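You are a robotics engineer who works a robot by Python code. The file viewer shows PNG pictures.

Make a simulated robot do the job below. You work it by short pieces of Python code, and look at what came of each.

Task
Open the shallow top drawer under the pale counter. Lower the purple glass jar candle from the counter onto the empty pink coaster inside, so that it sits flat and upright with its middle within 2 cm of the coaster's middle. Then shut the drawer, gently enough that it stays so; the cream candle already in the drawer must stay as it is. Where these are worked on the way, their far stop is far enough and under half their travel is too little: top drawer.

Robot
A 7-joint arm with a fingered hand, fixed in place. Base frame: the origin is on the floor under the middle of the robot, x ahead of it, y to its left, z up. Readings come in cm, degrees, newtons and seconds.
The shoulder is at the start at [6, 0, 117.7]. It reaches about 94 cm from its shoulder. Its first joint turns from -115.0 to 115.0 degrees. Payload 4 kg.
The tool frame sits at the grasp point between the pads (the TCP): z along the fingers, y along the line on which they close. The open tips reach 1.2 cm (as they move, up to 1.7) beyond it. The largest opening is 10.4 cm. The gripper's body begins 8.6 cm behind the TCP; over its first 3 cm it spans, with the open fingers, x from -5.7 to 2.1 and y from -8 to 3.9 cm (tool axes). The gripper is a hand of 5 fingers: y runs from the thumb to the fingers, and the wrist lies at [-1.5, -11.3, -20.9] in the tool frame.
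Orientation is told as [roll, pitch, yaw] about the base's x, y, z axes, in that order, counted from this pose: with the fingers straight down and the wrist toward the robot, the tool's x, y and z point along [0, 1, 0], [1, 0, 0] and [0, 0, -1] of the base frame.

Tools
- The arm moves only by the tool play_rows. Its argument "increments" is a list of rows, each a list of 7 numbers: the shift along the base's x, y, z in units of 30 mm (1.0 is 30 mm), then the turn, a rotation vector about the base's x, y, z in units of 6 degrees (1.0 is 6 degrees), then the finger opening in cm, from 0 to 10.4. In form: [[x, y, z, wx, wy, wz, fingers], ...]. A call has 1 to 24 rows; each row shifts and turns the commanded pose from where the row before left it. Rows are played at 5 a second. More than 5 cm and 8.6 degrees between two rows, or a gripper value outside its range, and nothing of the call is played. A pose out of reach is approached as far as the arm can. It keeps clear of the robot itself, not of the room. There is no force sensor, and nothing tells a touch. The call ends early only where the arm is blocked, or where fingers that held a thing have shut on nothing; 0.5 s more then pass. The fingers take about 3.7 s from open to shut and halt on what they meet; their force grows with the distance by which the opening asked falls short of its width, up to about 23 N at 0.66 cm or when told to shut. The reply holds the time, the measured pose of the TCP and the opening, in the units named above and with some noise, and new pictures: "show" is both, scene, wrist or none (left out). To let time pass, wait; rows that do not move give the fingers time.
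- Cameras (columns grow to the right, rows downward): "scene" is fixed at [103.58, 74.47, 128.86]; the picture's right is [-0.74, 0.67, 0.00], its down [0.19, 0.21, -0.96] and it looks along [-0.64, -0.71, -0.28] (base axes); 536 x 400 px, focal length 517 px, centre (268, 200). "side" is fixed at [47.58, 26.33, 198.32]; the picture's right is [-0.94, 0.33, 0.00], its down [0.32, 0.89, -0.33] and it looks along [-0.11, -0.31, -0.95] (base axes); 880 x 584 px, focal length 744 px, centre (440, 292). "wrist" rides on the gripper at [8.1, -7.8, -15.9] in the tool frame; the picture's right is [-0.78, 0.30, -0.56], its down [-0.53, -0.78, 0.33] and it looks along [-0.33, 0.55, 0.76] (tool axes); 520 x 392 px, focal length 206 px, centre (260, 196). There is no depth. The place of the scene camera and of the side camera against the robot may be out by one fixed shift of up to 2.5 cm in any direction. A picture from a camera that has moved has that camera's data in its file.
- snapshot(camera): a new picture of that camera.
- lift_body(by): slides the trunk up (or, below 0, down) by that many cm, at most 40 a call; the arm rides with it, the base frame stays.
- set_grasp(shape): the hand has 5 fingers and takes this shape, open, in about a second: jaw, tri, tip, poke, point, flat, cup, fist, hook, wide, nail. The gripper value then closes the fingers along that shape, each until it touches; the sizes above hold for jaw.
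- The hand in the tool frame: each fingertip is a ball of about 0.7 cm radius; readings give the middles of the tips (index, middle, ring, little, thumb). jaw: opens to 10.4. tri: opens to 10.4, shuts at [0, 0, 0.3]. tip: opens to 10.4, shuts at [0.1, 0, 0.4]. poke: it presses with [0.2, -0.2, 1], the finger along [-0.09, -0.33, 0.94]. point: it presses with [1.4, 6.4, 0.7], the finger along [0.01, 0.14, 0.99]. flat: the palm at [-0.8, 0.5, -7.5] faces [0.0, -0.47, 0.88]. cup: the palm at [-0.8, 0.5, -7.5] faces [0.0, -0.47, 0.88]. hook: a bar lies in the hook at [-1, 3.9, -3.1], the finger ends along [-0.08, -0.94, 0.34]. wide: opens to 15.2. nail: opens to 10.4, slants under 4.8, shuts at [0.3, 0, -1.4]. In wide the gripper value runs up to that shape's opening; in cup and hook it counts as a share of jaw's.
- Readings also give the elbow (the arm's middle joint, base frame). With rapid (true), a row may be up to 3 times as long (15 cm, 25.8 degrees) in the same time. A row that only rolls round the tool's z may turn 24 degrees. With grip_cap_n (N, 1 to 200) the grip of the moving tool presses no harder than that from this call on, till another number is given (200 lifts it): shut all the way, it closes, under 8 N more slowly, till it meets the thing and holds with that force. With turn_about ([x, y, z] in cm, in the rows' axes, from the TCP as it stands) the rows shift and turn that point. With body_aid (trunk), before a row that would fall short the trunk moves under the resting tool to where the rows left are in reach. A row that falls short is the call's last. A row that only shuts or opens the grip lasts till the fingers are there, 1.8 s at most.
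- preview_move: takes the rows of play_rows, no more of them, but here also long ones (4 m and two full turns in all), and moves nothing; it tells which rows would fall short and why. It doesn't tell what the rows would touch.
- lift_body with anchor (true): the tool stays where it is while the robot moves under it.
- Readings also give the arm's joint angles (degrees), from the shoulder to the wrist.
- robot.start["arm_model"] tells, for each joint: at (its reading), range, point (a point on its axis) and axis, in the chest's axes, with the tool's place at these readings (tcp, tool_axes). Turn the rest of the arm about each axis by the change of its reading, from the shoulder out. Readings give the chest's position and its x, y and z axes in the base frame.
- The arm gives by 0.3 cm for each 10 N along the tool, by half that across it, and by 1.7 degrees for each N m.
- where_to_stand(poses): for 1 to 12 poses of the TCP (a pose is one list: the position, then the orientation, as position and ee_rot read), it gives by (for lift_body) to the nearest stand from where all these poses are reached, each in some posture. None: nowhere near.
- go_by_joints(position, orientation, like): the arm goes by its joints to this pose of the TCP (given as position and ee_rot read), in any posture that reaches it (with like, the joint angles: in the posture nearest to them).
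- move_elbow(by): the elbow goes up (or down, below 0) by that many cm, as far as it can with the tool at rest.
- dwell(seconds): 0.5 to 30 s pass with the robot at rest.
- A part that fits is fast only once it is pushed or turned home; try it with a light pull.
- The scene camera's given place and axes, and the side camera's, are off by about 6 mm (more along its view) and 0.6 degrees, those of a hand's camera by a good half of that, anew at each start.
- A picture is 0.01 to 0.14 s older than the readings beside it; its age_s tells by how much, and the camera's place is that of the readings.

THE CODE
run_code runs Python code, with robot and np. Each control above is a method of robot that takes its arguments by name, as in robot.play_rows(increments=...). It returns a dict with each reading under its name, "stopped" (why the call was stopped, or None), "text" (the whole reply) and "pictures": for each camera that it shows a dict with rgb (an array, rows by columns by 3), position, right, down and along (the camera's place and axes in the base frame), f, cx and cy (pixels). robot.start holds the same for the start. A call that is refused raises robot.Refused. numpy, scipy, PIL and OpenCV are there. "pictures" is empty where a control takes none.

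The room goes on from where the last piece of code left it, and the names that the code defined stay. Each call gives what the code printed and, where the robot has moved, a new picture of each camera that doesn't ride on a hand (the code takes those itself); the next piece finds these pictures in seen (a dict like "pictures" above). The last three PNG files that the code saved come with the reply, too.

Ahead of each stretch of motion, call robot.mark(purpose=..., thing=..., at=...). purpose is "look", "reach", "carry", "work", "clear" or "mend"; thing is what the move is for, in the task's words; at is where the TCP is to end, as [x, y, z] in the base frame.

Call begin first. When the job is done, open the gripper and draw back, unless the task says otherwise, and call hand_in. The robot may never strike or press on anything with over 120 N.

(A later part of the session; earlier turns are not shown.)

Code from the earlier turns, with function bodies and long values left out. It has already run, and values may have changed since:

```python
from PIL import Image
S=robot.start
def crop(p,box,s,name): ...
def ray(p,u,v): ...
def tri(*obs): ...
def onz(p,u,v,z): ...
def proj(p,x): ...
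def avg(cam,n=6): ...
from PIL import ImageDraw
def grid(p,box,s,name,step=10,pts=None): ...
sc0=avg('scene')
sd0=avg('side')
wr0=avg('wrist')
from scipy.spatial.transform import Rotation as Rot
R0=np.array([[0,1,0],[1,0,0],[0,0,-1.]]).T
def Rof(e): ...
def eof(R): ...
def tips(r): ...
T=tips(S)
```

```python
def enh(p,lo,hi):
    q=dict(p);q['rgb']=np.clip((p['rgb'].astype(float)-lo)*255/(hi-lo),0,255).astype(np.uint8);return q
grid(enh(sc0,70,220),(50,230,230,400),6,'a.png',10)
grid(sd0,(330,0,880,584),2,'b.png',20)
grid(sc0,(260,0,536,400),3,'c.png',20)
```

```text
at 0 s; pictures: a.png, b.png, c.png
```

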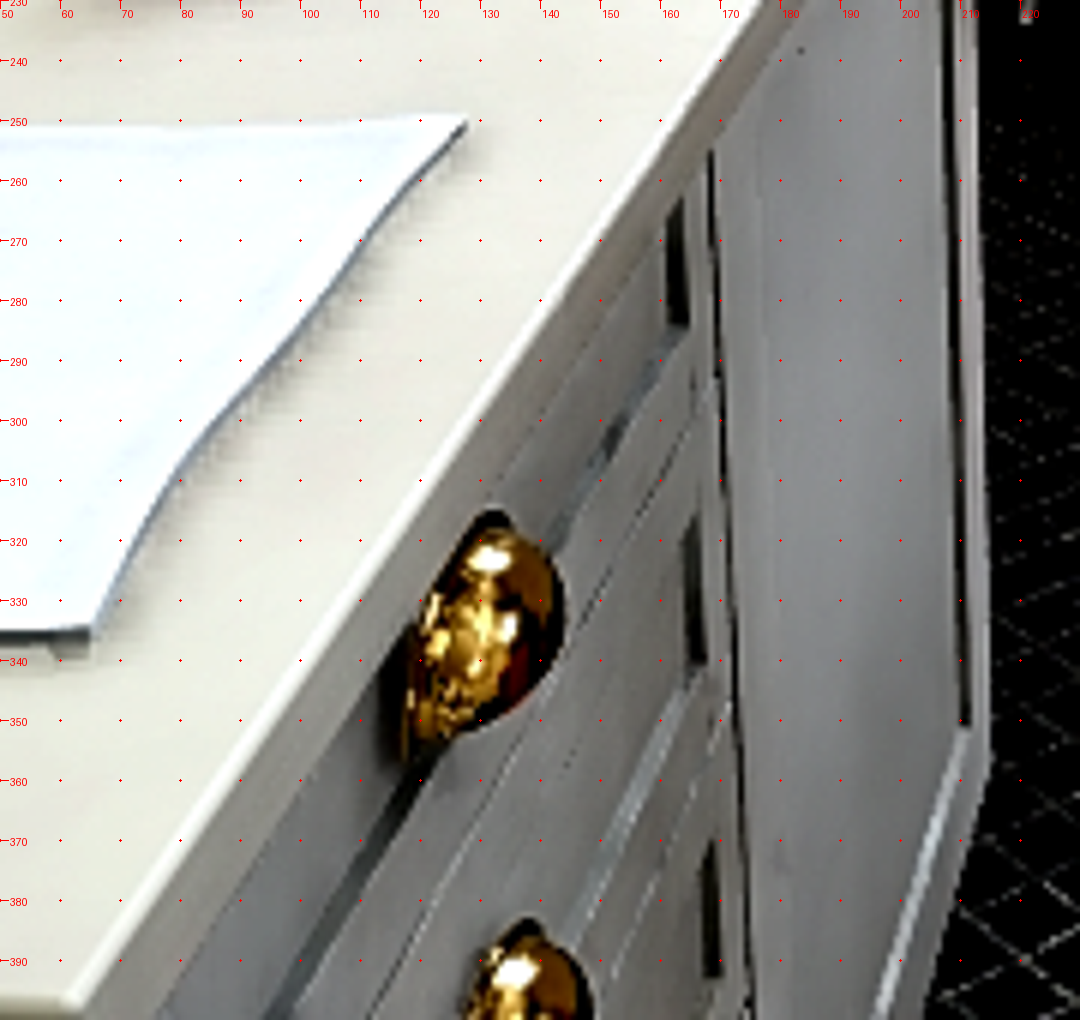

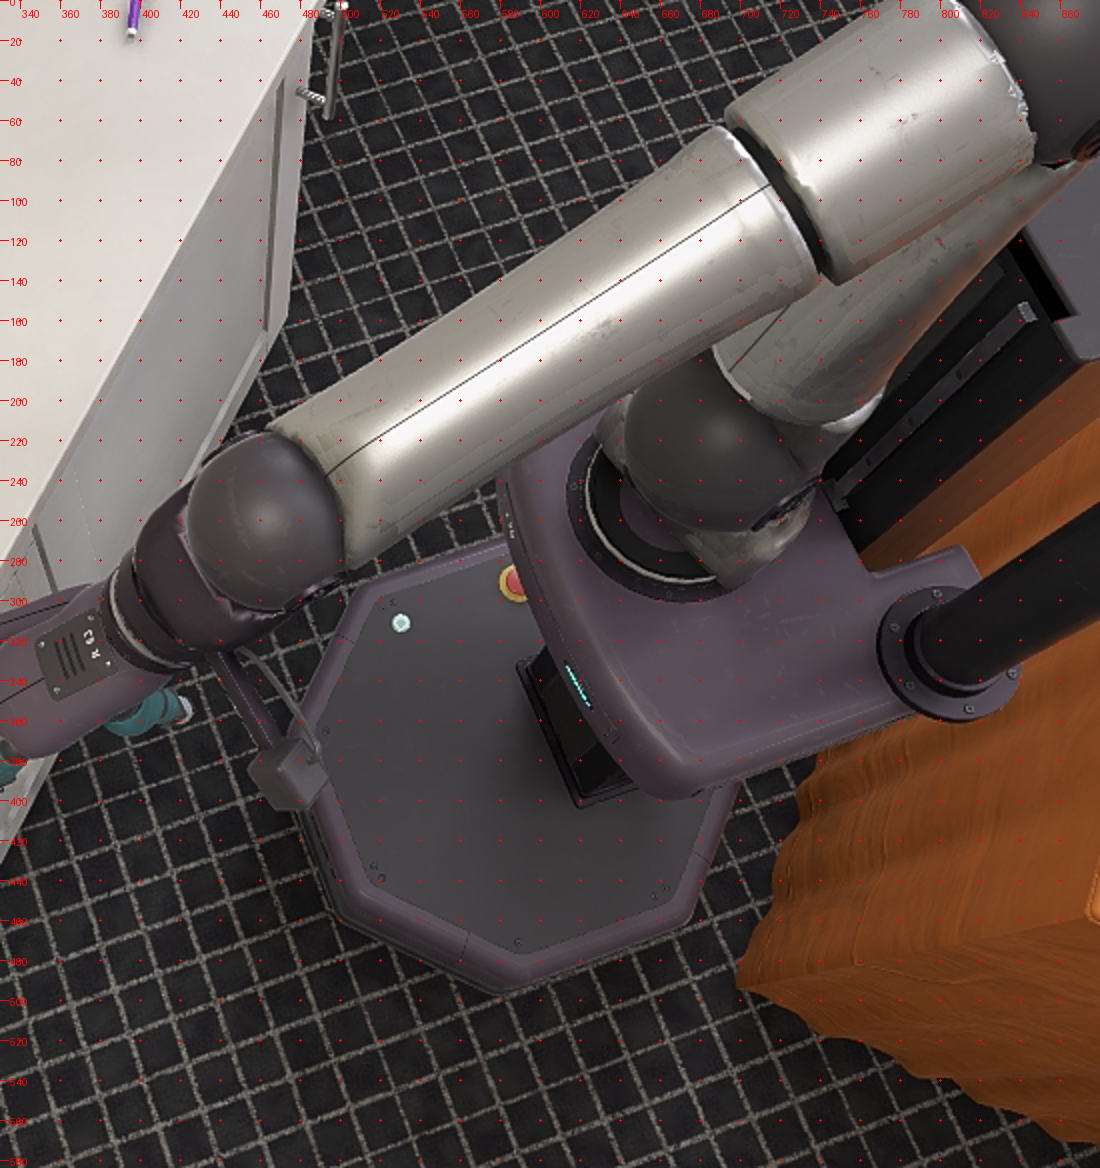

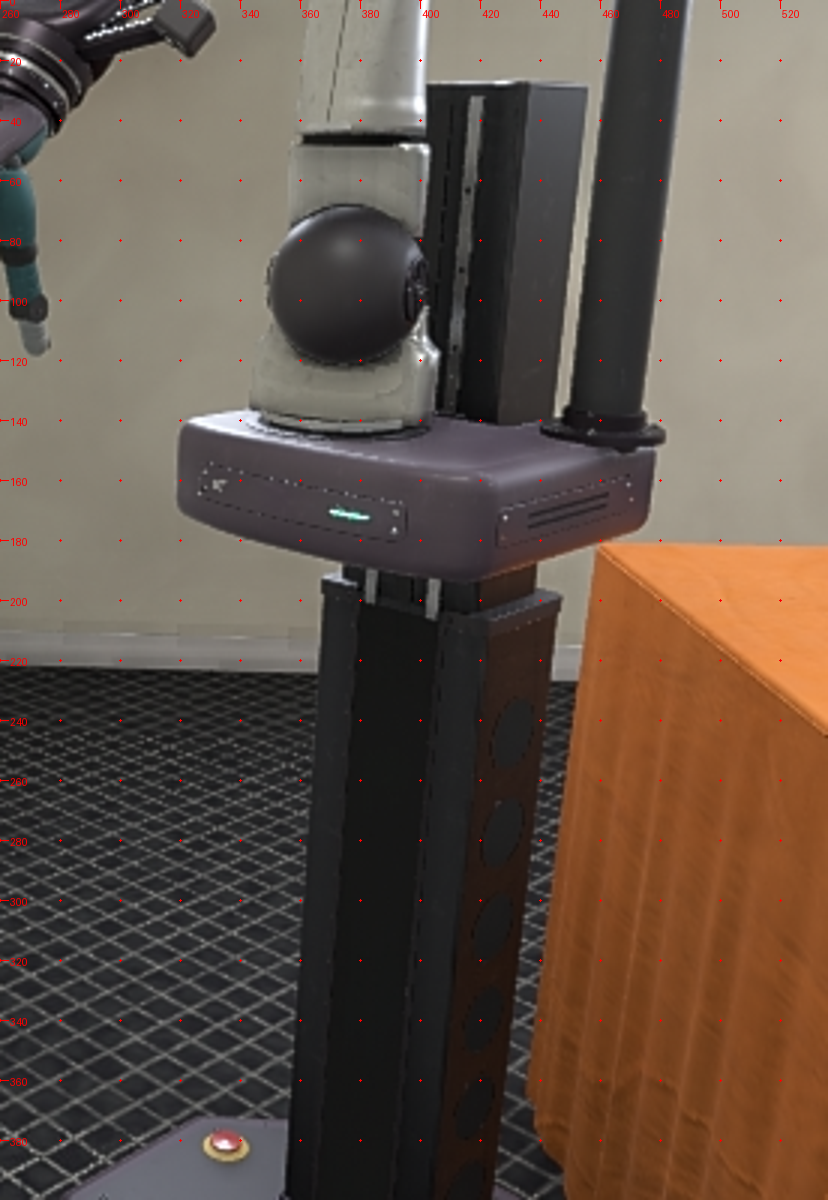

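```python
from scipy.optimize import least_squares
sc0['cam']='scene';sd0['cam']='side';wr0['cam']='wrist'
# variables by name
def fixcam(p,V):
    q=dict(p);B=np.array([p['right'],p['down'],p['along']]).T
    U,_,Vt=np.linalg.svd(B);B=U@Vt
    c=p['cam'];B2=B@Rot.from_rotvec(V[c+'_r'],degrees=True).as_matrix()
    q['position']=p['position']+B@V[c+'_t']+(0 if c=='wrist' else V['shift'])
    q['right'],q['down'],q['along']=B2.T
    return q
def c2b(x,V):
    t=np.radians(V['cab'][2]);x=np.array(x,float)
    return np.stack([V['cab'][0]+x[...,0]*np.cos(t)-x[...,1]*np.sin(t),V['cab'][1]+x[...,0]*np.sin(t)+x[...,1]*np.cos(t),x[...,2]],-1)
def b2c(x,V):
    t=np.radians(V['cab'][2]);x=np.array(x,float)-[V['cab'][0],V['cab'][1],0]
    return np.stack([x[...,0]*np.cos(t)+x[...,1]*np.sin(t),-x[...,0]*np.sin(t)+x[...,1]*np.cos(t),x[...,2]],-1)
init={'shift':[0,0,0],'cab':[87,21,45],'H':[90],'gap':[-55,-2],'pull':[-26,-3,5],'pz':[78,62,42,25]}
prior={'shift':[1.3]*3}
for c in('scene','side','wrist'):
    init[c+'_r']=[0,0,0];init[c+'_t']=[0,0,0];k=0.55 if c=='wrist' else 1
    prior[c+'_r']=[0.4*k]*3;prior[c+'_t']=[0.35*k,0.35*k,0.6*k]
OBS=[] # (pic,u,v,fn,sigma)
LIN=[] # (pic,u,v,fn->two points,sigma)
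def free(name,*obs,s=0.7):
    init[name]=list(tri(*obs)[0])
    for p,u,v in obs: OBS.append((p,u,v,lambda V,n=name:V[n],s))
def known(x,*obs,s=1.0):
    for p,u,v in obs: OBS.append((p,u,v,lambda V,x=np.array(x):x,s))
def cabpt(fn,*obs,s=0.7):
    for p,u,v in obs: OBS.append((p,u,v,lambda V,fn=fn:c2b(fn(V),V),s))
def cabline(fn,*obs,s=0.7):
    for p,u,v in obs: LIN.append((p,u,v,lambda V,fn=fn:c2b(fn(V),V),s))
free('cl1',(sc0,127.8,249.7),(sd0,260,323))
free('cl2',(sc0,64.7,334.5),(sd0,157.5,516),(wr0,232,135.3))
free('wax',(sc0,80.7,203.7),(sd0,220.5,181),(wr0,342,278),s=1)
free('estop',(sc0,335.3,379.3),(sd0,591,290),s=2)
free('led',(sc0,376.3,171.3),(sd0,619.5,343))
free('hb',(sc0,221.3,233.5),(sd0,494.5,58),s=1)
free('pen',(sc0,169,176),(sd0,396,16.5),s=1)
known(T[4],(sc0,272,114.7),(wr0,231,299));known(T[4],(sd0,419.5,355),s=1.5)
known(T[0],(sc0,220,121.5),(wr0,266.3,181));known(T[1],(wr0,278,189.7));known(T[2],(wr0,291,196))
known([6.07,-0.07,117.7],(sc0,376,94.5),(sd0,686,222),s=1.5)
known([36.4,3.35,137.83],(sd0,463,261),s=2.5)
cabpt(lambda V:[0,0,V['H'][0]],(sc0,62.5,397),(wr0,201,97.3))
cabline(lambda V:[[0,0,V['H'][0]],[-100,0,V['H'][0]]],(sc0,221.5,163.5),(sc0,135,290),(sd0,162,584),(sd0,410,140),(sd0,276,380),(wr0,301.5,392),(wr0,225.5,170))
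cabline(lambda V:[[0,0,V['H'][0]],[0,-50,V['H'][0]]],(sc0,0,395),(sd0,0,539),(sd0,83,584),(wr0,327,115),s=1)
cabline(lambda V:[[*V['gap'],85],[*V['gap'],20]],(sc0,168.5,256),(sc0,175.7,399),(sd0,347.5,263),(sd0,358,296),(wr0,269,316),(wr0,192,301.5))
def pe(i,s): return lambda V:[V['pull'][0]+s*V['pull'][2],V['pull'][1],V['pz'][i]]
cabpt(pe(0,1),(sc0,117.7,356.5),(wr0,223.5,197));cabpt(pe(0,-1),(wr0,234,229))
cabpt(pe(1,1),(sd0,261,454),(wr0,206,210));cabpt(pe(1,-1),(sd0,289.5,401.5),(wr0,214.5,237))
cabpt(pe(2,1),(sd0,277.7,462),(wr0,193.5,220));cabpt(pe(2,-1),(sd0,303,414.5),(wr0,200.3,243.5))
cabpt(pe(3,1),(sd0,287.7,467.5),(wr0,186,225.5));cabpt(pe(3,-1),(sd0,311.3,422.7),(wr0,192.3,247))
def solve():
    keys=list(init);sz=np.cumsum([0]+[len(init[k]) for k in keys])
    un=lambda x:{k:x[sz[i]:sz[i+1]] for i,k in enumerate(keys)}
    def res(x):
        V=un(x);C={};r=[]
        def cam(p):
            if id(p) not in C:C[id(p)]=fixcam(p,V)
            return C[id(p)]
        for p,u,v,fn,s in OBS: r+=list((proj(cam(p),fn(V))-[u,v])/s)
        for p,u,v,fn,s in LIN:
            q=cam(p);a,b=fn(V)-q['position'];n=np.cross(a,b);l=np.array([n@q['right'],n@q['down'],n@q['along']])
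            r.append((l@[u-q['cx'],v-q['cy'],q['f']])/np.hypot(l[0],l[1])/s)
        for k,s in prior.items(): r+=list(V[k]/s)
        return np.array(r)
    o=least_squares(res,np.concatenate([np.array(init[k],float) for k in keys]),loss='soft_l1',f_scale=1.5)
    V=un(o.x);sd=un(np.sqrt(np.diag(np.linalg.pinv(o.jac.T@o.jac))))
    for k in keys: print(k,V[k].round(2),sd[k].round(2))
    print('res',o.fun.round(1));return V
np.set_printoptions(suppress=True,linewidth=160)
V=solve()
```

```text
shift [-1.01 -1.38  0.02] [0.39 0.49 0.52]
cab [87.1  20.56 45.  ] [0.28 0.21 0.21]
H [89.67] [0.28]
gap [-61.69  -3.57] [0.46 0.26]
pull [-31.01  -3.5    5.19] [0.22 0.13 0.06]
pz [77.75 63.18 48.65 38.13] [0.39 0.6  0.74 0.86]
scene_r [-0.33 -0.54 -0.83] [0.26 0.22 0.21]
scene_t [-0.08  0.33 -0.2 ] [0.3 0.4 0.5]
side_r [-0.33  0.04 -0.25] [0.18 0.16 0.18]
side_t [ 0.17 -0.31 -0.61] [0.31 0.39 0.53]
wrist_r [-0.25  0.32 -0.21] [0.18 0.19 0.18]
wrist_t [-0.02  0.22  0.24] [0.08 0.09 0.15]
cl1 [ 61.45 -14.19  90.12] [0.2  0.24 0.32]
cl2 [82.21  8.38 90.24] [0.26 0.19 0.27]
wax [ 60.85 -37.48  93.69] [0.25 0.43 0.4 ]
estop [ -8.81 -18.8   25.14] [0.87 0.82 1.6 ]
led [ 15.27   8.92 103.06] [0.2  0.19 0.26]
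hb [  2.8  -63.62  65.1 ] [0.53 0.93 0.97]
pen [ 24.15 -61.24  89.63] [0.34 0.77 0.66]
res [-0.1 -0.   0.1  0.  -0.2 -0.1  0.1  0.2  0.1  0.2  0.1  0.1 -0.1  0.1  0.2  0.2  0.1  0.  -0.1 -0.1  0.5  0.  -0.2 -0.1  0.5  0.1 -0.3 -0.1 -0.2 -0.1  0.1
  0.  -0.6 -0.2 -0.1 -0.5 -0.5  0.2 -0.2 -0.2 -0.3  0.7 -0.1 -0.1 -0.4  0.3 -1.2  0.4  1.2 -2.7  0.6 -0.1  0.3  0.9  0.2 -0.3 -0.3 -0.3 -0.6  0.1 -0.3  0.3
 -0.1 -0.5 -0.1  0.1 -0.2  0.4  0.2  0.8 -0.3  0.2 -0.4 -0.5  0.   0.5  0.4  0.4 -0.  -0.3 -0.1 -0.4  0.2  0.3  0.3  0.4  0.3 -0.7  0.2 -0.5 -0.1  1.2  0.9
 -0.7 -0.7  0.3  0.3  0.3 -0.2 -0.3 -0.   0.6 -0.4 -0.8 -1.1  0.  -0.8 -1.4 -2.1 -0.2  0.9 -0.3 -0.8  0.1 -0.6  0.5 -0.9 -1.  -1.1  1.5 -0.9 -0.1  1.1  0.7]
at 0 s; pictures: none, as the robot has not moved
```

```python
def onplane(p,u,v,ax,val):
    q=fixcam(p,V);o,d=ray(q,u,v);a=b2c(o,V);b=b2c(o+d,V)-a;return (a+b*(val-a[ax])/b[ax]).round(2)
for uv in [(143.8,332),(143,339),(140,344),(135,348.5),(128,351.7),(122,353.5)]: print('rim sc',onplane(sc0,*uv,2,77.75))
for uv in [(275.5,393),(277.5,402),(275.5,412),(271,420),(265,429),(257,437),(248.5,440.5)]: print('rim sd',onplane(sd0,*uv,2,77.75))
for uv in [(287,405.5),(292,409),(293.7,417),(291,427),(284,441),(277,448),(270,451),(264,450)]: print('rim2 sd',onplane(sd0,*uv,2,63.18))
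for uv in [(132,315),(128,319),(123,327),(119,336),(117.5,346)]: print('plate',onplane(sc0,*uv,1,-3.7))
print('drawer bottom',onplane(sc0,112,398,1,-3.3),onplane(sc0,160,310,1,-3.3))
print('panel',onplane(sc0,163.5,263,1,-3.3),onplane(sc0,165,284,1,-3.3),onplane(sc0,161.5,284,0,-57))
print('counter bottom',onplane(sc0,77,398,1,0),onplane(sc0,221.5,171,1,0))
th=np.linspace(0,np.pi,13)
def pullpts(a0=-31,n0=-3.5,z0=77.75,A=4.6,B=3,C=3.2):
    return c2b([[a0+A*np.cos(t),n0+B*np.sin(t),z0] for t in th]+[[a0+A*np.cos(t),n0,z0+C*np.sin(t)] for t in th]+[[a0,n0+B*np.cos(t),z0+C*np.sin(t)] for t in th[:7]],V)
grid(fixcam(sc0,V),(100,300,160,370),12,'a.png',10,pullpts())
print(b2c(V['wax'],V),b2c([0,0,0],V),b2c([15.3,15,0],V),b2c([15.3,-15,0],V))
grid(enh(sc0,100,240),(55,185,110,235),16,'b.png',5)
grid(enh(sd0,100,240),(185,150,260,220),12,'c.png',5)
```

```text
rim sc [-33.71  -1.33  77.75]
rim sc [-31.4   -0.79  77.75]
rim sc [-29.79  -0.85  77.75]
rim sc [-28.34  -1.29  77.75]
rim sc [-27.3   -2.18  77.75]
rim sc [-26.69  -3.02  77.75]
rim sd [-35.35  -2.48  77.75]
rim sd [-34.2   -1.44  77.75]
rim sd [-32.63  -0.92  77.75]
rim sd [-31.18  -0.94  77.75]
rim sd [-29.49  -1.09  77.75]
rim sd [-27.82  -1.6   77.75]
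rim sd [-26.74  -2.56  77.75]
rim2 sd [-35.41  -3.56  63.18]
rim2 sd [-35.24  -2.42  63.18]
rim2 sd [-34.1   -1.42  63.18]
rim2 sd [-32.3   -0.98  63.18]
rim2 sd [-29.56  -0.88  63.18]
rim2 sd [-27.93  -1.4   63.18]
rim2 sd [-26.93  -2.27  63.18]
rim2 sd [-26.61  -3.33  63.18]
plate [-34.8   -3.7   80.52]
plate [-32.6   -3.7   80.95]
plate [-29.89  -3.7   80.93]
plate [-27.73  -3.7   80.47]
plate [-26.7   -3.7   79.17]
drawer bottom [-21.53  -3.3   72.75] [-51.37  -3.3   72.46]
panel [-56.05  -3.3   81.58] [-56.39  -3.3   76.27] [-57.    -4.28  75.94]
counter bottom [-3.32  0.   87.05] [-121.14    0.     87.  ]
[-59.60692524 -22.47737188  93.69016401] [-76.12615342  47.05079295   0.        ] [-54.70082399  46.8380511    0.        ] [-75.9146312   25.62545145   0.        ]
at 0 s; pictures: a.png, b.png, c.png
```

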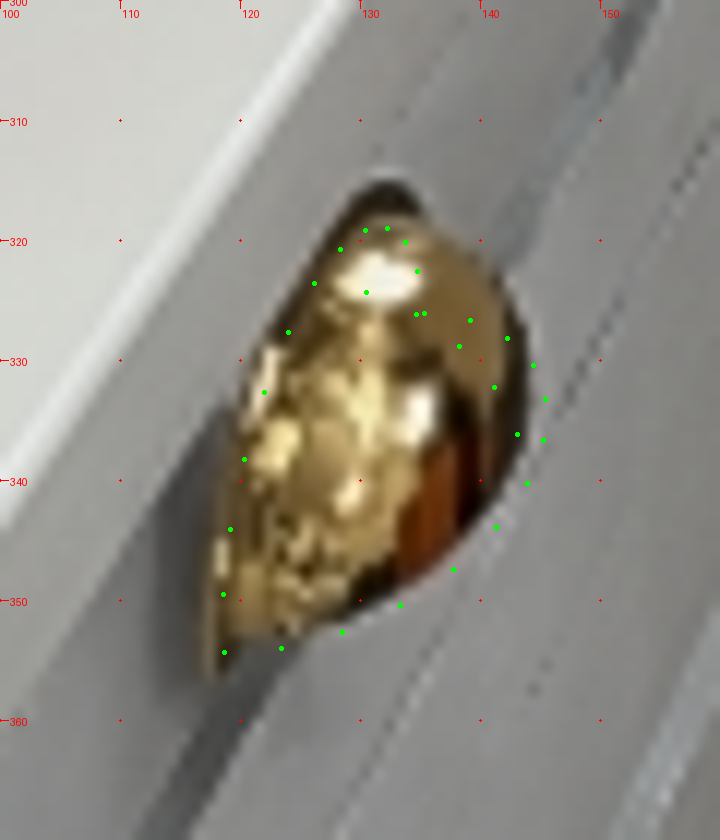

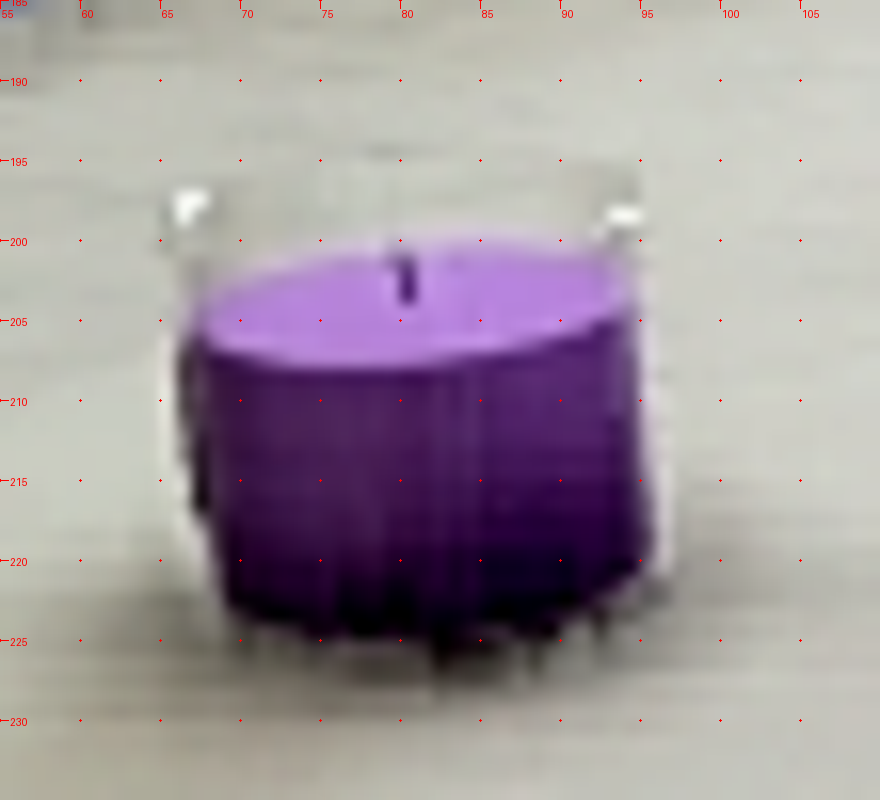

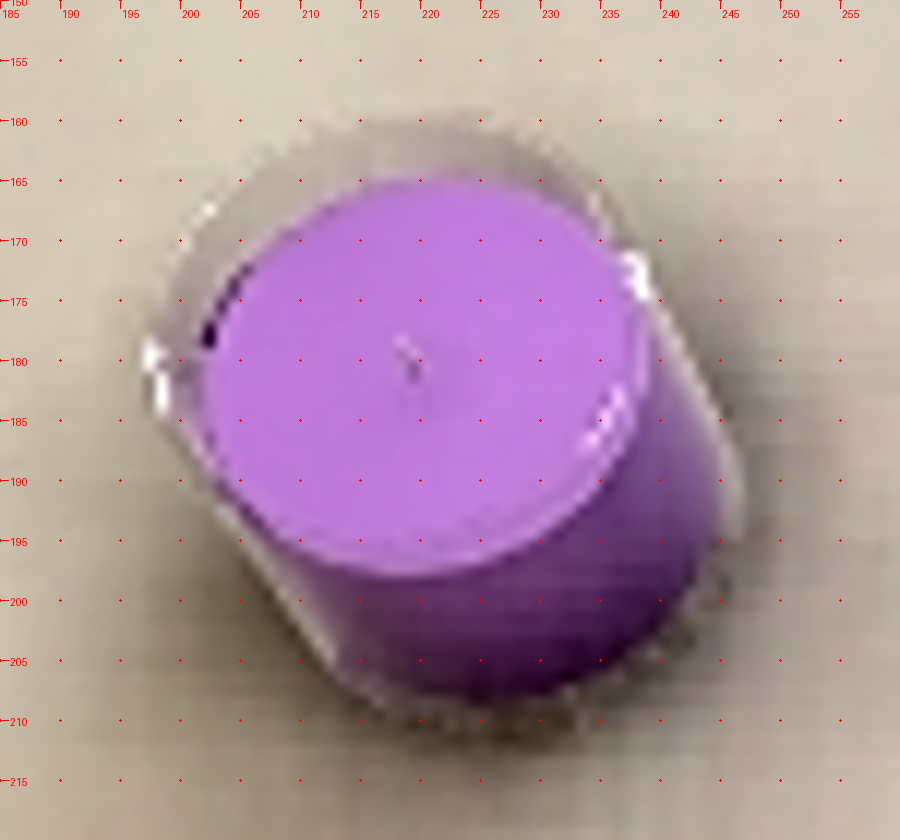

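```python
AM=S['arm_model'];q0=np.array(AM['at']);RG=np.array(AM['range'])
def fk(q,chest=np.array([0.15,0.01,117.7]),full=False):
    R=np.eye(3);t=np.zeros(3);pts=[]
    for i in range(7):
        ax=np.array(AM['axis'][i]);ax=ax/np.linalg.norm(ax);p=np.array(AM['point'][i])
        pts.append(R@p+t+chest)
        Ri=Rot.from_rotvec(ax*np.radians(q[i]-q0[i])).as_matrix()
        t=t+R@(p-Ri@p);R=R@Ri
    out=(R@np.array(AM['tcp'])+t+chest,R@np.array(AM['tool_axes']).T)
    return out+(np.array(pts),) if full else out
def ik(p,R,qs,w=0.002,chest=np.array([0.15,0.01,117.7])):
    def f(q):
        a,B=fk(q,chest);return np.r_[a-p,30*Rot.from_matrix(B@R.T).as_rotvec(),w*(q-qs)]
    o=least_squares(f,np.clip(qs,RG[:,0]+.1,RG[:,1]-.1),bounds=(RG[:,0],RG[:,1]));return o.x,np.linalg.norm(o.fun[:6])
def axes():
    t=np.radians(V['cab'][2]);return np.array([np.cos(t),np.sin(t),0]),np.array([-np.sin(t),np.cos(t),0])
ea,en=axes();ez=np.array([0,0,1.])
def Rhook(pitch):
    c,s=np.cos(np.radians(pitch)),np.sin(np.radians(pitch))
    z=-en*c+ez*s;y=-ez*c-en*s;return np.array([np.cross(y,z),y,z]).T
print('counter back',onplane(wr0,327,115,2,89.7))
rng=np.random.default_rng(0)
for pitch in(20,30):
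  R=Rhook(pitch);print(pitch,eof(R))
  for n in(-2.4,15,32):
    p=c2b([-31,n,78.5],V)-R@[-1.1,3.8,-1]
    sols=[]
    for k in range(12):
        qs=np.r_[-20,40,0,100,rng.uniform(-160,160),rng.uniform(-100,100),rng.uniform(-170,170)]
        q,e=ik(p,R,qs,w=np.array([0,0,.01,0,1e-5,1e-5,1e-5]))
        if e<0.1 and not any(np.abs(q-s).max()<10 for s in sols):sols.append(q)
    print(' ',n,p.round(1),[s.round(0) for s in sols])
print(robot.where_to_stand(poses=[list(c2b([-31,n,78.5],V)-Rhook(25)@[-1.1,3.8,-1])+list(eof(Rhook(25))) for n in(-2.4,15,32)])['text'])
```

```text
counter back [ -0.19 -62.19  89.7 ]
20 [180.          70.         -44.99836922]
  -2.4 [65.8 -3.6 82.4] [array([ -18.,   88.,   -0.,   73., -110.,   65.,  -19.]), array([-18.,  88.,   0.,  73.,  70., -65., 161.])]
  15 [53.5  8.7 82.4] [array([-40.,  86.,  -0.,  83.,  88., -72., 169.]), array([-40.,  86.,  -0.,  83., -92.,  72., -11.])]
  32 [41.5 20.7 82.4] [array([-63.,  87.,  -0.,  80., -69.,  78., -14.]), array([-63.,  87.,   0.,  80., 111., -78., 166.])]
30 [180.          60.         -44.99836922]
  -2.4 [65.4 -3.1 82.3] [array([ -19.,   95.,   -0.,   67., -113.,   75.,  -17.]), array([-19.,  95.,  -0.,  67.,  67., -75., 163.])]
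  15 [53.1  9.2 82.3] [array([-41.,  93.,  -0.,  77., -93.,  82., -11.]), array([-41.,  93.,  -0.,  77.,  87., -82., 169.]), array([ 14., 141.,  83.,  77., 146., 115., -70.])]
  32 [41.  21.2 82.3] [array([-64.,  94.,  -0.,  72., -70.,  88., -14.]), array([-64.,  94.,   0.,  72., 110., -88., 166.])]
by: -10.0
at 0 s; pictures: scene, side
```

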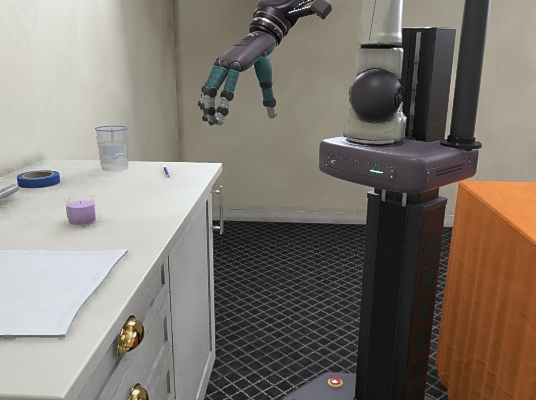

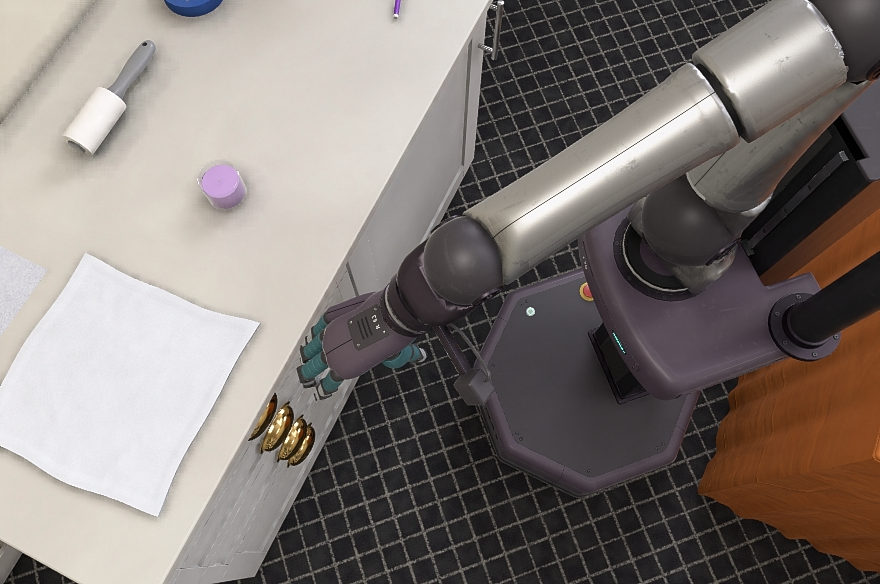

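```python
robot.mark(purpose='reach',thing='top drawer pull',at=[65.6,-3.4,82.3])
r=robot.set_grasp(shape='hook');print(r['text'])
sc1=avg('scene');sc1['cam']='scene';wr1=avg('wrist');wr1['cam']='wrist';sd1=avg('side');sd1['cam']='side'
T1=tips(r)
grid(fixcam(sc1,V),(190,20,310,140),8,'a.png',10,T1)
grid(fixcam(wr1,V),(140,100,400,340),4,'b.png',20,T1)
grid(fixcam(sd1,V),(280,300,440,440),6,'c.png',10,T1)
```

```text
t: 1.6
position: [47.73, 5.04, 116.83]
ee_rot: [-0.1, 0.1, 0.0]
opening: 3.99
shape: hook
fingertips: [[0.78, 3.42, -1.6], [-0.97, 3.76, -0.89], [-2.93, 3.55, -1.29], [-4.72, 2.62, -2.85], [4.87, 4.85, -4.23]]
joint angles: [-16.1, -1.9, -9.5, 117.0, -8.9, 28.4, 13.0]
elbow: [5.08, -0.19, 152.66]
trunk travel left (down, up): [-75.7, 23.3]
chest position: [0.15, 0.01, 117.7]
chest axes: [[1.0, 0.0, -0.0007], [0.0, 1.0, -0.0007], [0.0007, 0.0007, 1.0]]
at 2 s; pictures: scene, side, a.png, b.png, c.png
```

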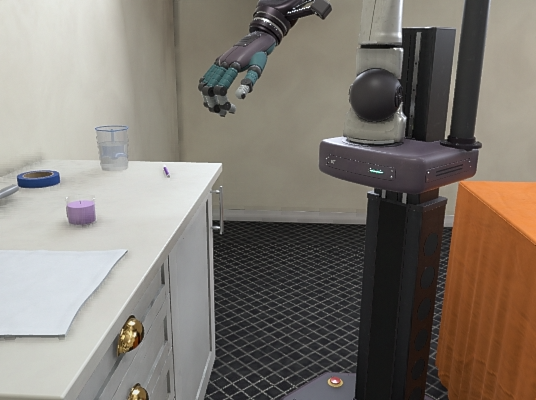

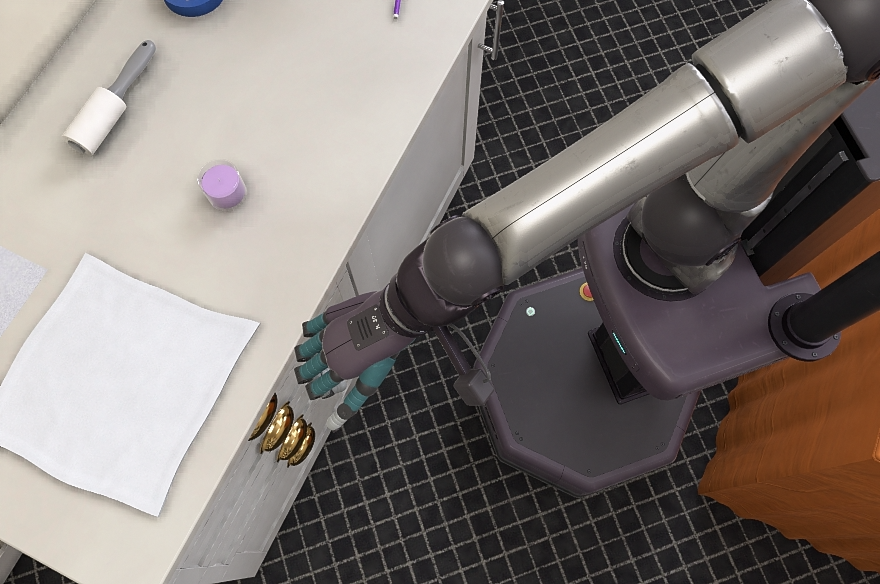

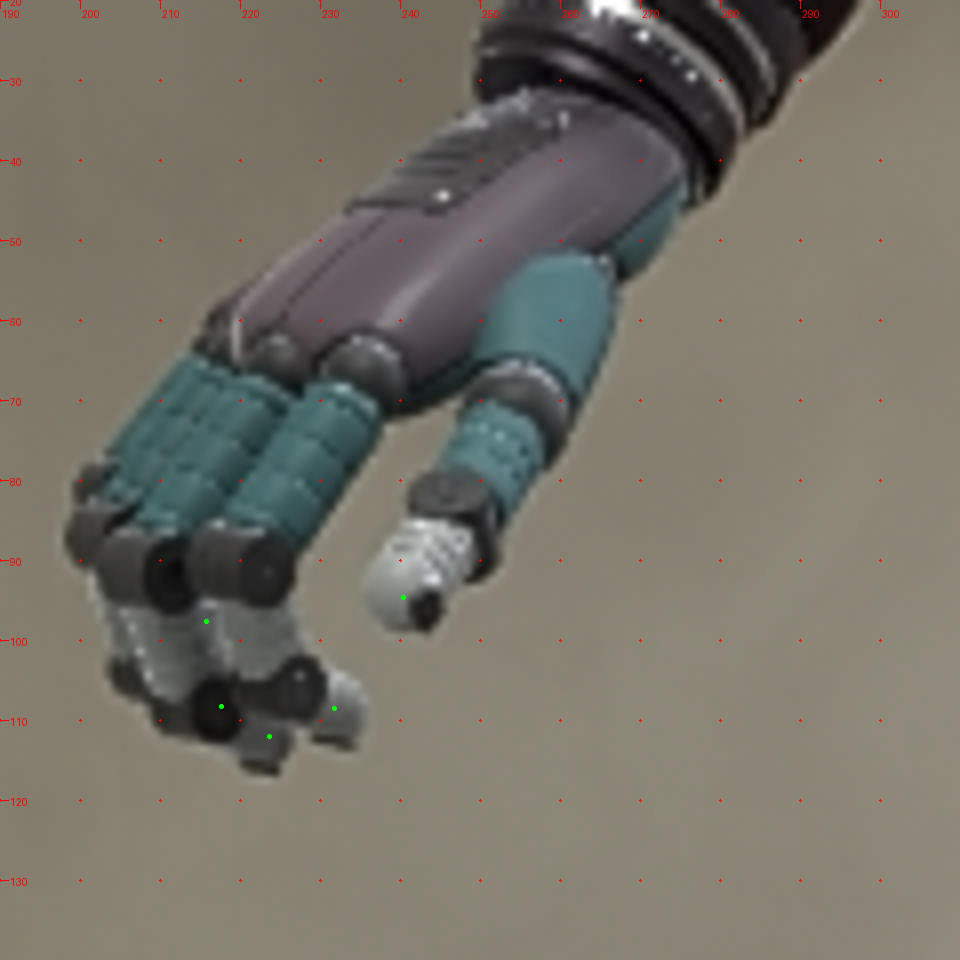

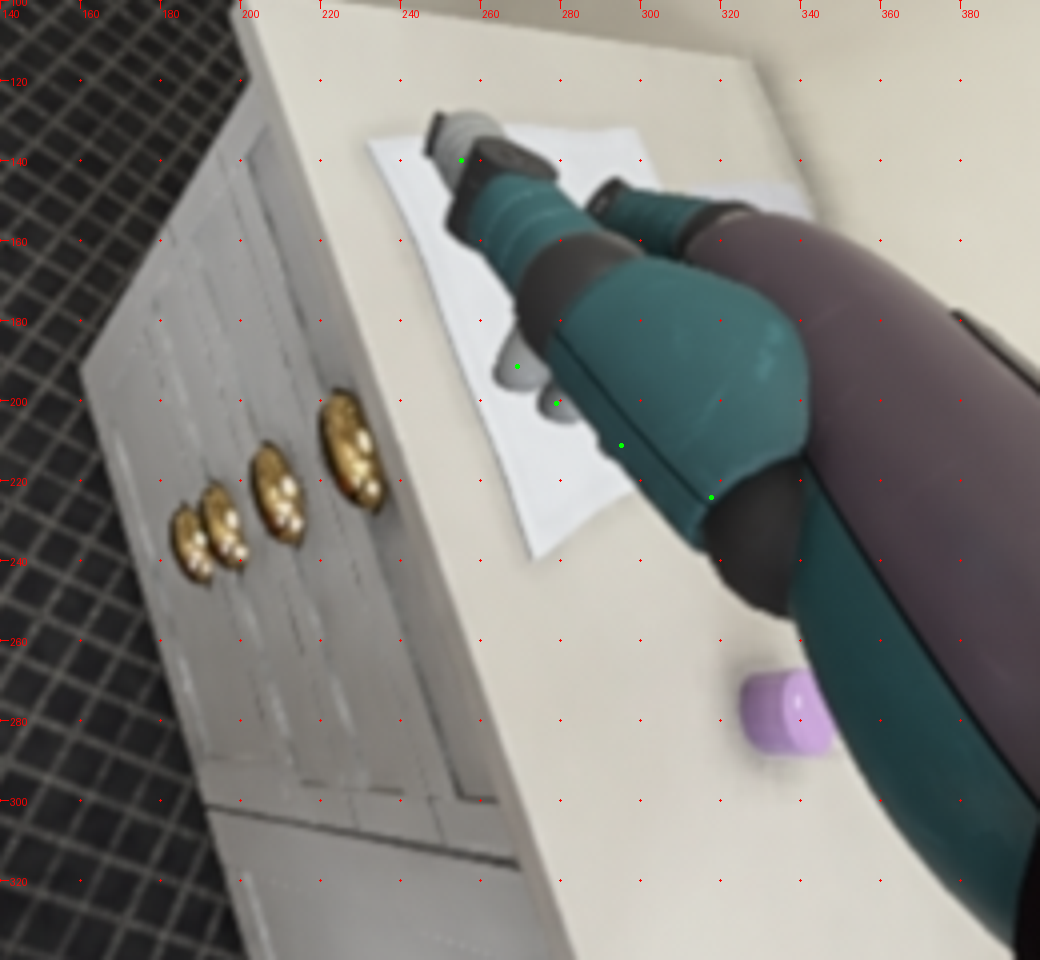

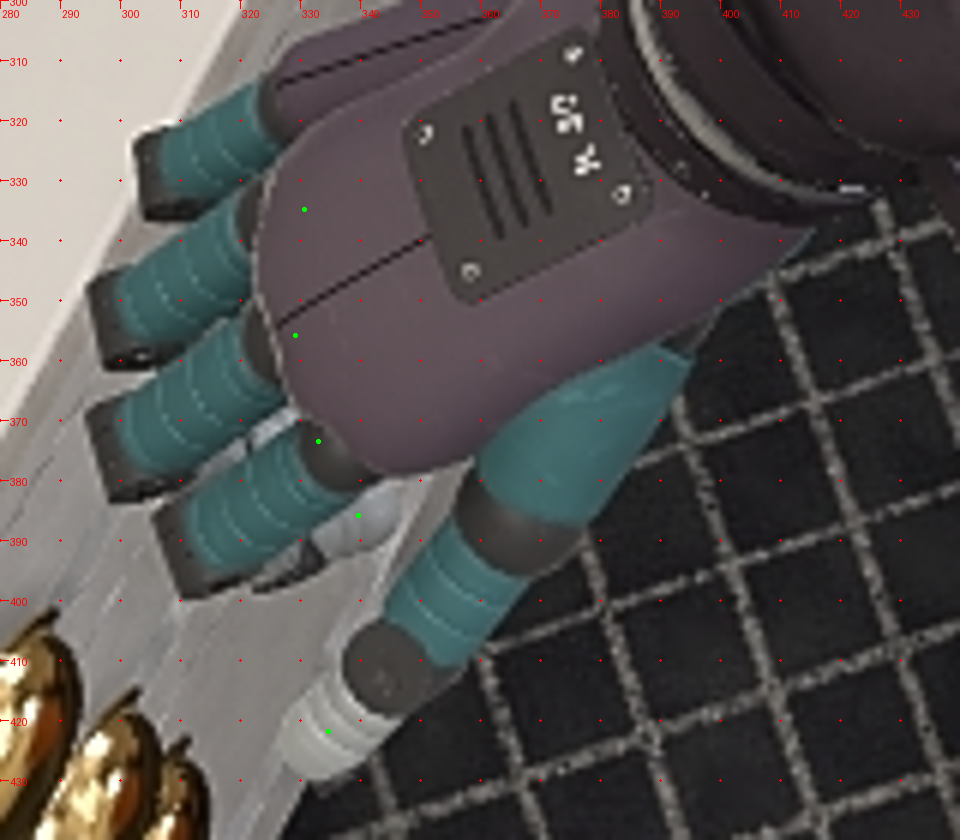

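```python
from scipy.spatial.transform import Slerp
CMD={'p':np.array([47.72,5.04,116.84]),'R':Rof([0,0,0.05]),'g':10.4}
def mkrows(poses,start=None):
    p,R=(CMD['p'],CMD['R']) if start is None else start;rows=[]
    for q,Q,g in poses:
        rows.append([*((q-p)/3),*(Rot.from_matrix(Q@R.T).as_rotvec(degrees=True)/6),g]);p,R=q,Q
    return [[float(x) for x in r] for r in rows]
def ease(n,k=0.2):
    t=(np.arange(n)+.5)/n;v=np.minimum(1,np.minimum(t,1-t)/k+0.1);return np.cumsum(v)/v.sum()
def bez(P,s):
    P=[np.array(x,float) for x in P]
    while len(P)>1:P=[a*(1-s)+b*s for a,b in zip(P,P[1:])]
    return P[0]
def path(ctrl,R,n,g=None,start=None,rs=(0,1),k=0.2):
    p0,Ra=(CMD['p'],CMD['R']) if start is None else start
    sl=Slerp([0,1],Rot.from_matrix([Ra,R]));g=CMD['g'] if g is None else g
    return [(bez([p0]+list(ctrl),s),sl(np.clip((s-rs[0])/(rs[1]-rs[0]),0,1)).as_matrix(),g) for s in ease(n,k)]
def stat(rows):
    a=np.array(rows);print(len(a),'max cm',(np.linalg.norm(a[:,:3],axis=1)*3).max().round(2),'max deg',(np.linalg.norm(a[:,3:6],axis=1)*6).max().round(2))
def report(r):
    print(r['text']);print('stopped',r['stopped'],'err',(np.array(r['position'])-CMD['p']).round(2),'rot err',Rot.from_matrix(Rof(r['ee_rot'])@CMD['R'].T).as_rotvec(degrees=True).round(2))
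    print('tips cab',b2c(tips(r),V).round(2).tolist())
def play(poses,**kw):
    global r
    r=robot.play_rows(increments=mkrows(poses),**kw)
    CMD['p'],CMD['R'],CMD['g']=poses[-1];report(r);return r
MID=np.array([-0.97,3.76,-0.89])
Rp=Rhook(15);pp=c2b([-31,3.0,76.3],V)-Rp@MID
ps=path([c2b([-33,20,81],V),pp],Rp,24,k=0.12);stat(mkrows(ps))
q=np.array(r['joint angles'])
for p,R,g in ps:
    q,e=ik(p,R,q);print(q.round(0),round(e,2),b2c(p,V).round(0),b2c(p+R@[8.1,-7.8,-15.9],V).round(0),b2c(p+R@[-1.5,-11.3,-20.9],V).round(0))
print(robot.preview_move(increments=mkrows(ps))['text'])
```

```text
24 max cm 3.04 max deg 7.04
[-17.  -1.  -9. 117. -11.  28.  14.] 0.0 [-39.  17. 116.] [-38.  28. 132.] [-47.  24. 137.]
[-18.   2.  -8. 118. -15.  27.  16.] 0.0 [-38.  17. 114.] [-38.  29. 129.] [-46.  24. 135.]
[-20.   7.  -9. 118. -22.  25.  18.] 0.0 [-38.  17. 111.] [-37.  30. 126.] [-44.  25. 133.]
[-23.  12. -10. 117. -28.  24.  21.] 0.0 [-37.  17. 108.] [-36.  30. 122.] [-42.  25. 130.]
[-27.  17. -11. 116. -34.  24.  23.] 0.0 [-37.  17. 105.] [-35.  31. 119.] [-40.  26. 127.]
[-30.  23. -13. 115. -39.  24.  24.] 0.0 [-36.  17. 103.] [-34.  32. 115.] [-38.  26. 124.]
[-33.  28. -14. 113. -43.  24.  25.] 0.0 [-36.  17. 100.] [-34.  32. 112.] [-37.  27. 122.]
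[-35.  34. -15. 110. -46.  25.  25.] 0.0 [-36.  17.  98.] [-33.  33. 109.] [-35.  28. 119.]
[-37.  39. -16. 108. -49.  26.  24.] 0.0 [-35.  17.  95.] [-33.  33. 106.] [-33.  28. 116.]
[-38.  44. -16. 105. -51.  28.  22.] 0.0 [-35.  16.  93.] [-33.  33. 103.] [-32.  29. 113.]
[-39.  49. -16. 102. -53.  30.  20.] 0.0 [-35.  16.  92.] [-33.  33. 100.] [-31.  29. 111.]
[-40.  54. -16. 100. -55.  31.  18.] 0.0 [-34.  15.  90.] [-33.  33.  98.] [-30.  30. 108.]
[-41.  58. -16.  97. -57.  33.  15.] 0.0 [-34.  14.  88.] [-33.  32.  95.] [-29.  30. 105.]
[-41.  63. -16.  94. -59.  35.  12.] 0.0 [-34.  14.  87.] [-34.  32.  93.] [-28.  30. 103.]
[-42.  67. -17.  91. -61.  37.   9.] 0.0 [-33.  13.  85.] [-34.  31.  91.] [-28.  30. 100.]
[-42.  71. -17.  88. -63.  39.   6.] 0.0 [-33.  12.  84.] [-35.  30.  89.] [-27.  30.  98.]
[-43.  75. -18.  86. -65.  41.   2.] 0.0 [-33.  11.  83.] [-35.  30.  88.] [-27.  30.  96.]
[-43.  78. -18.  83. -67.  42.  -1.] 0.0 [-33.  10.  82.] [-36.  28.  87.] [-27.  30.  94.]
[-43.  81. -19.  81. -69.  43.  -5.] 0.0 [-32.   8.  82.] [-37.  27.  85.] [-28.  30.  92.]
[-43.  84. -21.  80. -71.  43.  -8.] 0.0 [-32.   7.  81.] [-38.  26.  85.] [-28.  29.  90.]
[-43.  87. -22.  78. -74.  44. -11.] 0.0 [-32.   6.  81.] [-39.  24.  84.] [-29.  28.  88.]
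[-43.  90. -24.  77. -77.  43. -14.] 0.0 [-32.   4.  80.] [-39.  22.  84.] [-30.  27.  87.]
[-43.  91. -25.  77. -79.  43. -15.] 0.0 [-32.   4.  80.] [-40.  21.  84.] [-30.  27.  86.]
[-43.  92. -26.  77. -80.  43. -16.] 0.0 [-32.   3.  80.] [-40.  20.  84.] [-30.  26.  86.]
every row is in reach
fingertips at the last pose, as now bent (base frame): [[61.2, -0.1, 76.5], [63.0, 0.7, 76.3], [64.1, 2.3, 76.5], [64.1, 4.8, 77.1], [56.8, -1.4, 74.4]]
at 2 s; pictures: scene, side
```

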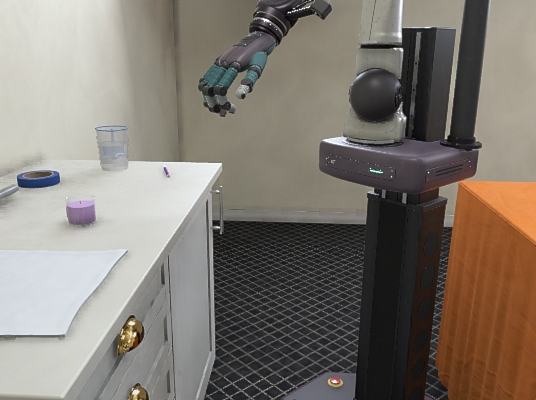

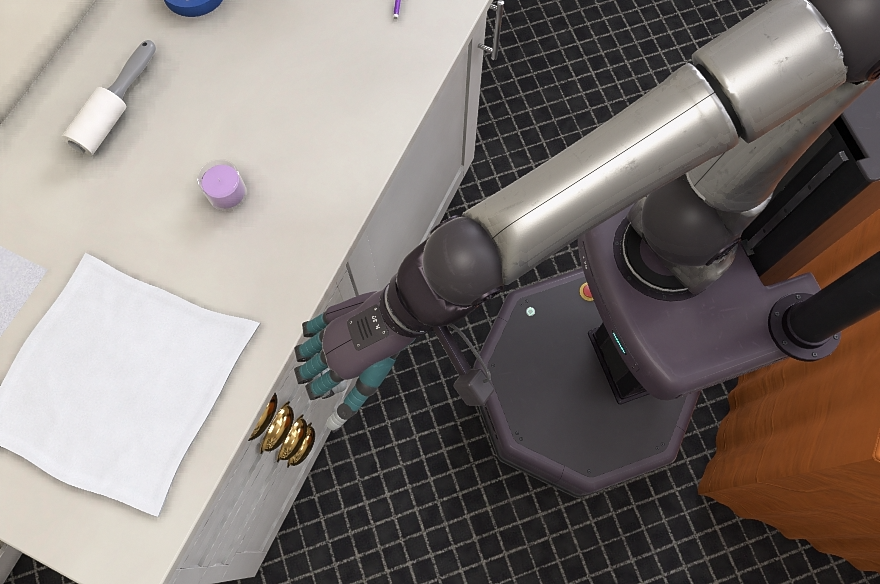

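```python
R25=Rhook(28)
test=ps[2::3]+[(c2b([-31,n,78.4],V)-R25@MID,R25,10.4) for n in(-2.6,10,20,30,38)]
t=robot.preview_move(increments=mkrows(test))['text'];print(t)
if t.startswith('every row'):
    robot.mark(purpose='reach',thing='top drawer pull',at=pp.round(1).tolist())
    play(ps)
    def allcams(n=6):
        o=[]
        for c in('scene','side','wrist'):
            p=avg(c,n);p['cam']=c;o.append(p)
        return o
    sc2,sd2,wr2=allcams();T2=tips(r);r2=r
    PP=pullpts(-31,-3.55,77.75,4.5,2.7,3.0)
    grid(fixcam(sc2,V),(100,280,220,390),9,'a.png',10,np.r_[T2,PP])
    grid(fixcam(wr2,V),(0,0,520,392),2,'b.png',20,np.r_[T2,PP])
    grid(fixcam(sd2,V),(230,360,370,480),8,'c.png',10,np.r_[T2,PP[:13]])
```

```text
every row is in reach
fingertips at the last pose, as now bent (base frame): [[36.5, 24.7, 78.5], [38.3, 25.4, 78.4], [39.3, 27.1, 78.5], [39.3, 29.6, 78.7], [32.4, 22.9, 75.9]]
t: 7.8
position: [62.32, 0.08, 80.19]
ee_rot: [180.0, 75.1, -45.1]
opening: 4.0
shape: hook
fingertips: [[0.81, 3.33, -1.49], [-1.09, 3.75, -0.97], [-2.81, 3.04, -1.43], [-4.64, 2.16, -3.13], [5.0, 4.8, -4.08]]
joint angles: [-42.3, 91.3, -25.3, 77.3, -80.8, 43.4, -15.0]
elbow: [31.79, 23.41, 116.94]
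joints allow a turn about the tool's z of: [70.0, -70.0]
trunk travel left (down, up): [-75.7, 23.3]
chest position: [0.25, 0.23, 117.67]
chest axes: [[1.0, 0.0, -0.0017], [0.0, 1.0, -0.0016], [0.0017, 0.0016, 1.0]]
stopped None err [ 0.03 -0.08  0.03] rot err [ 0.07  0.07 -0.1 ]
tips cab [[-32.81, 3.62, 76.59], [-30.91, 3.01, 76.32], [-29.19, 3.63, 76.88], [-27.36, 5.5, 77.3], [-37.0, 5.76, 74.5]]
at 8 s; pictures: scene, side, a.png, b.png, c.png
```

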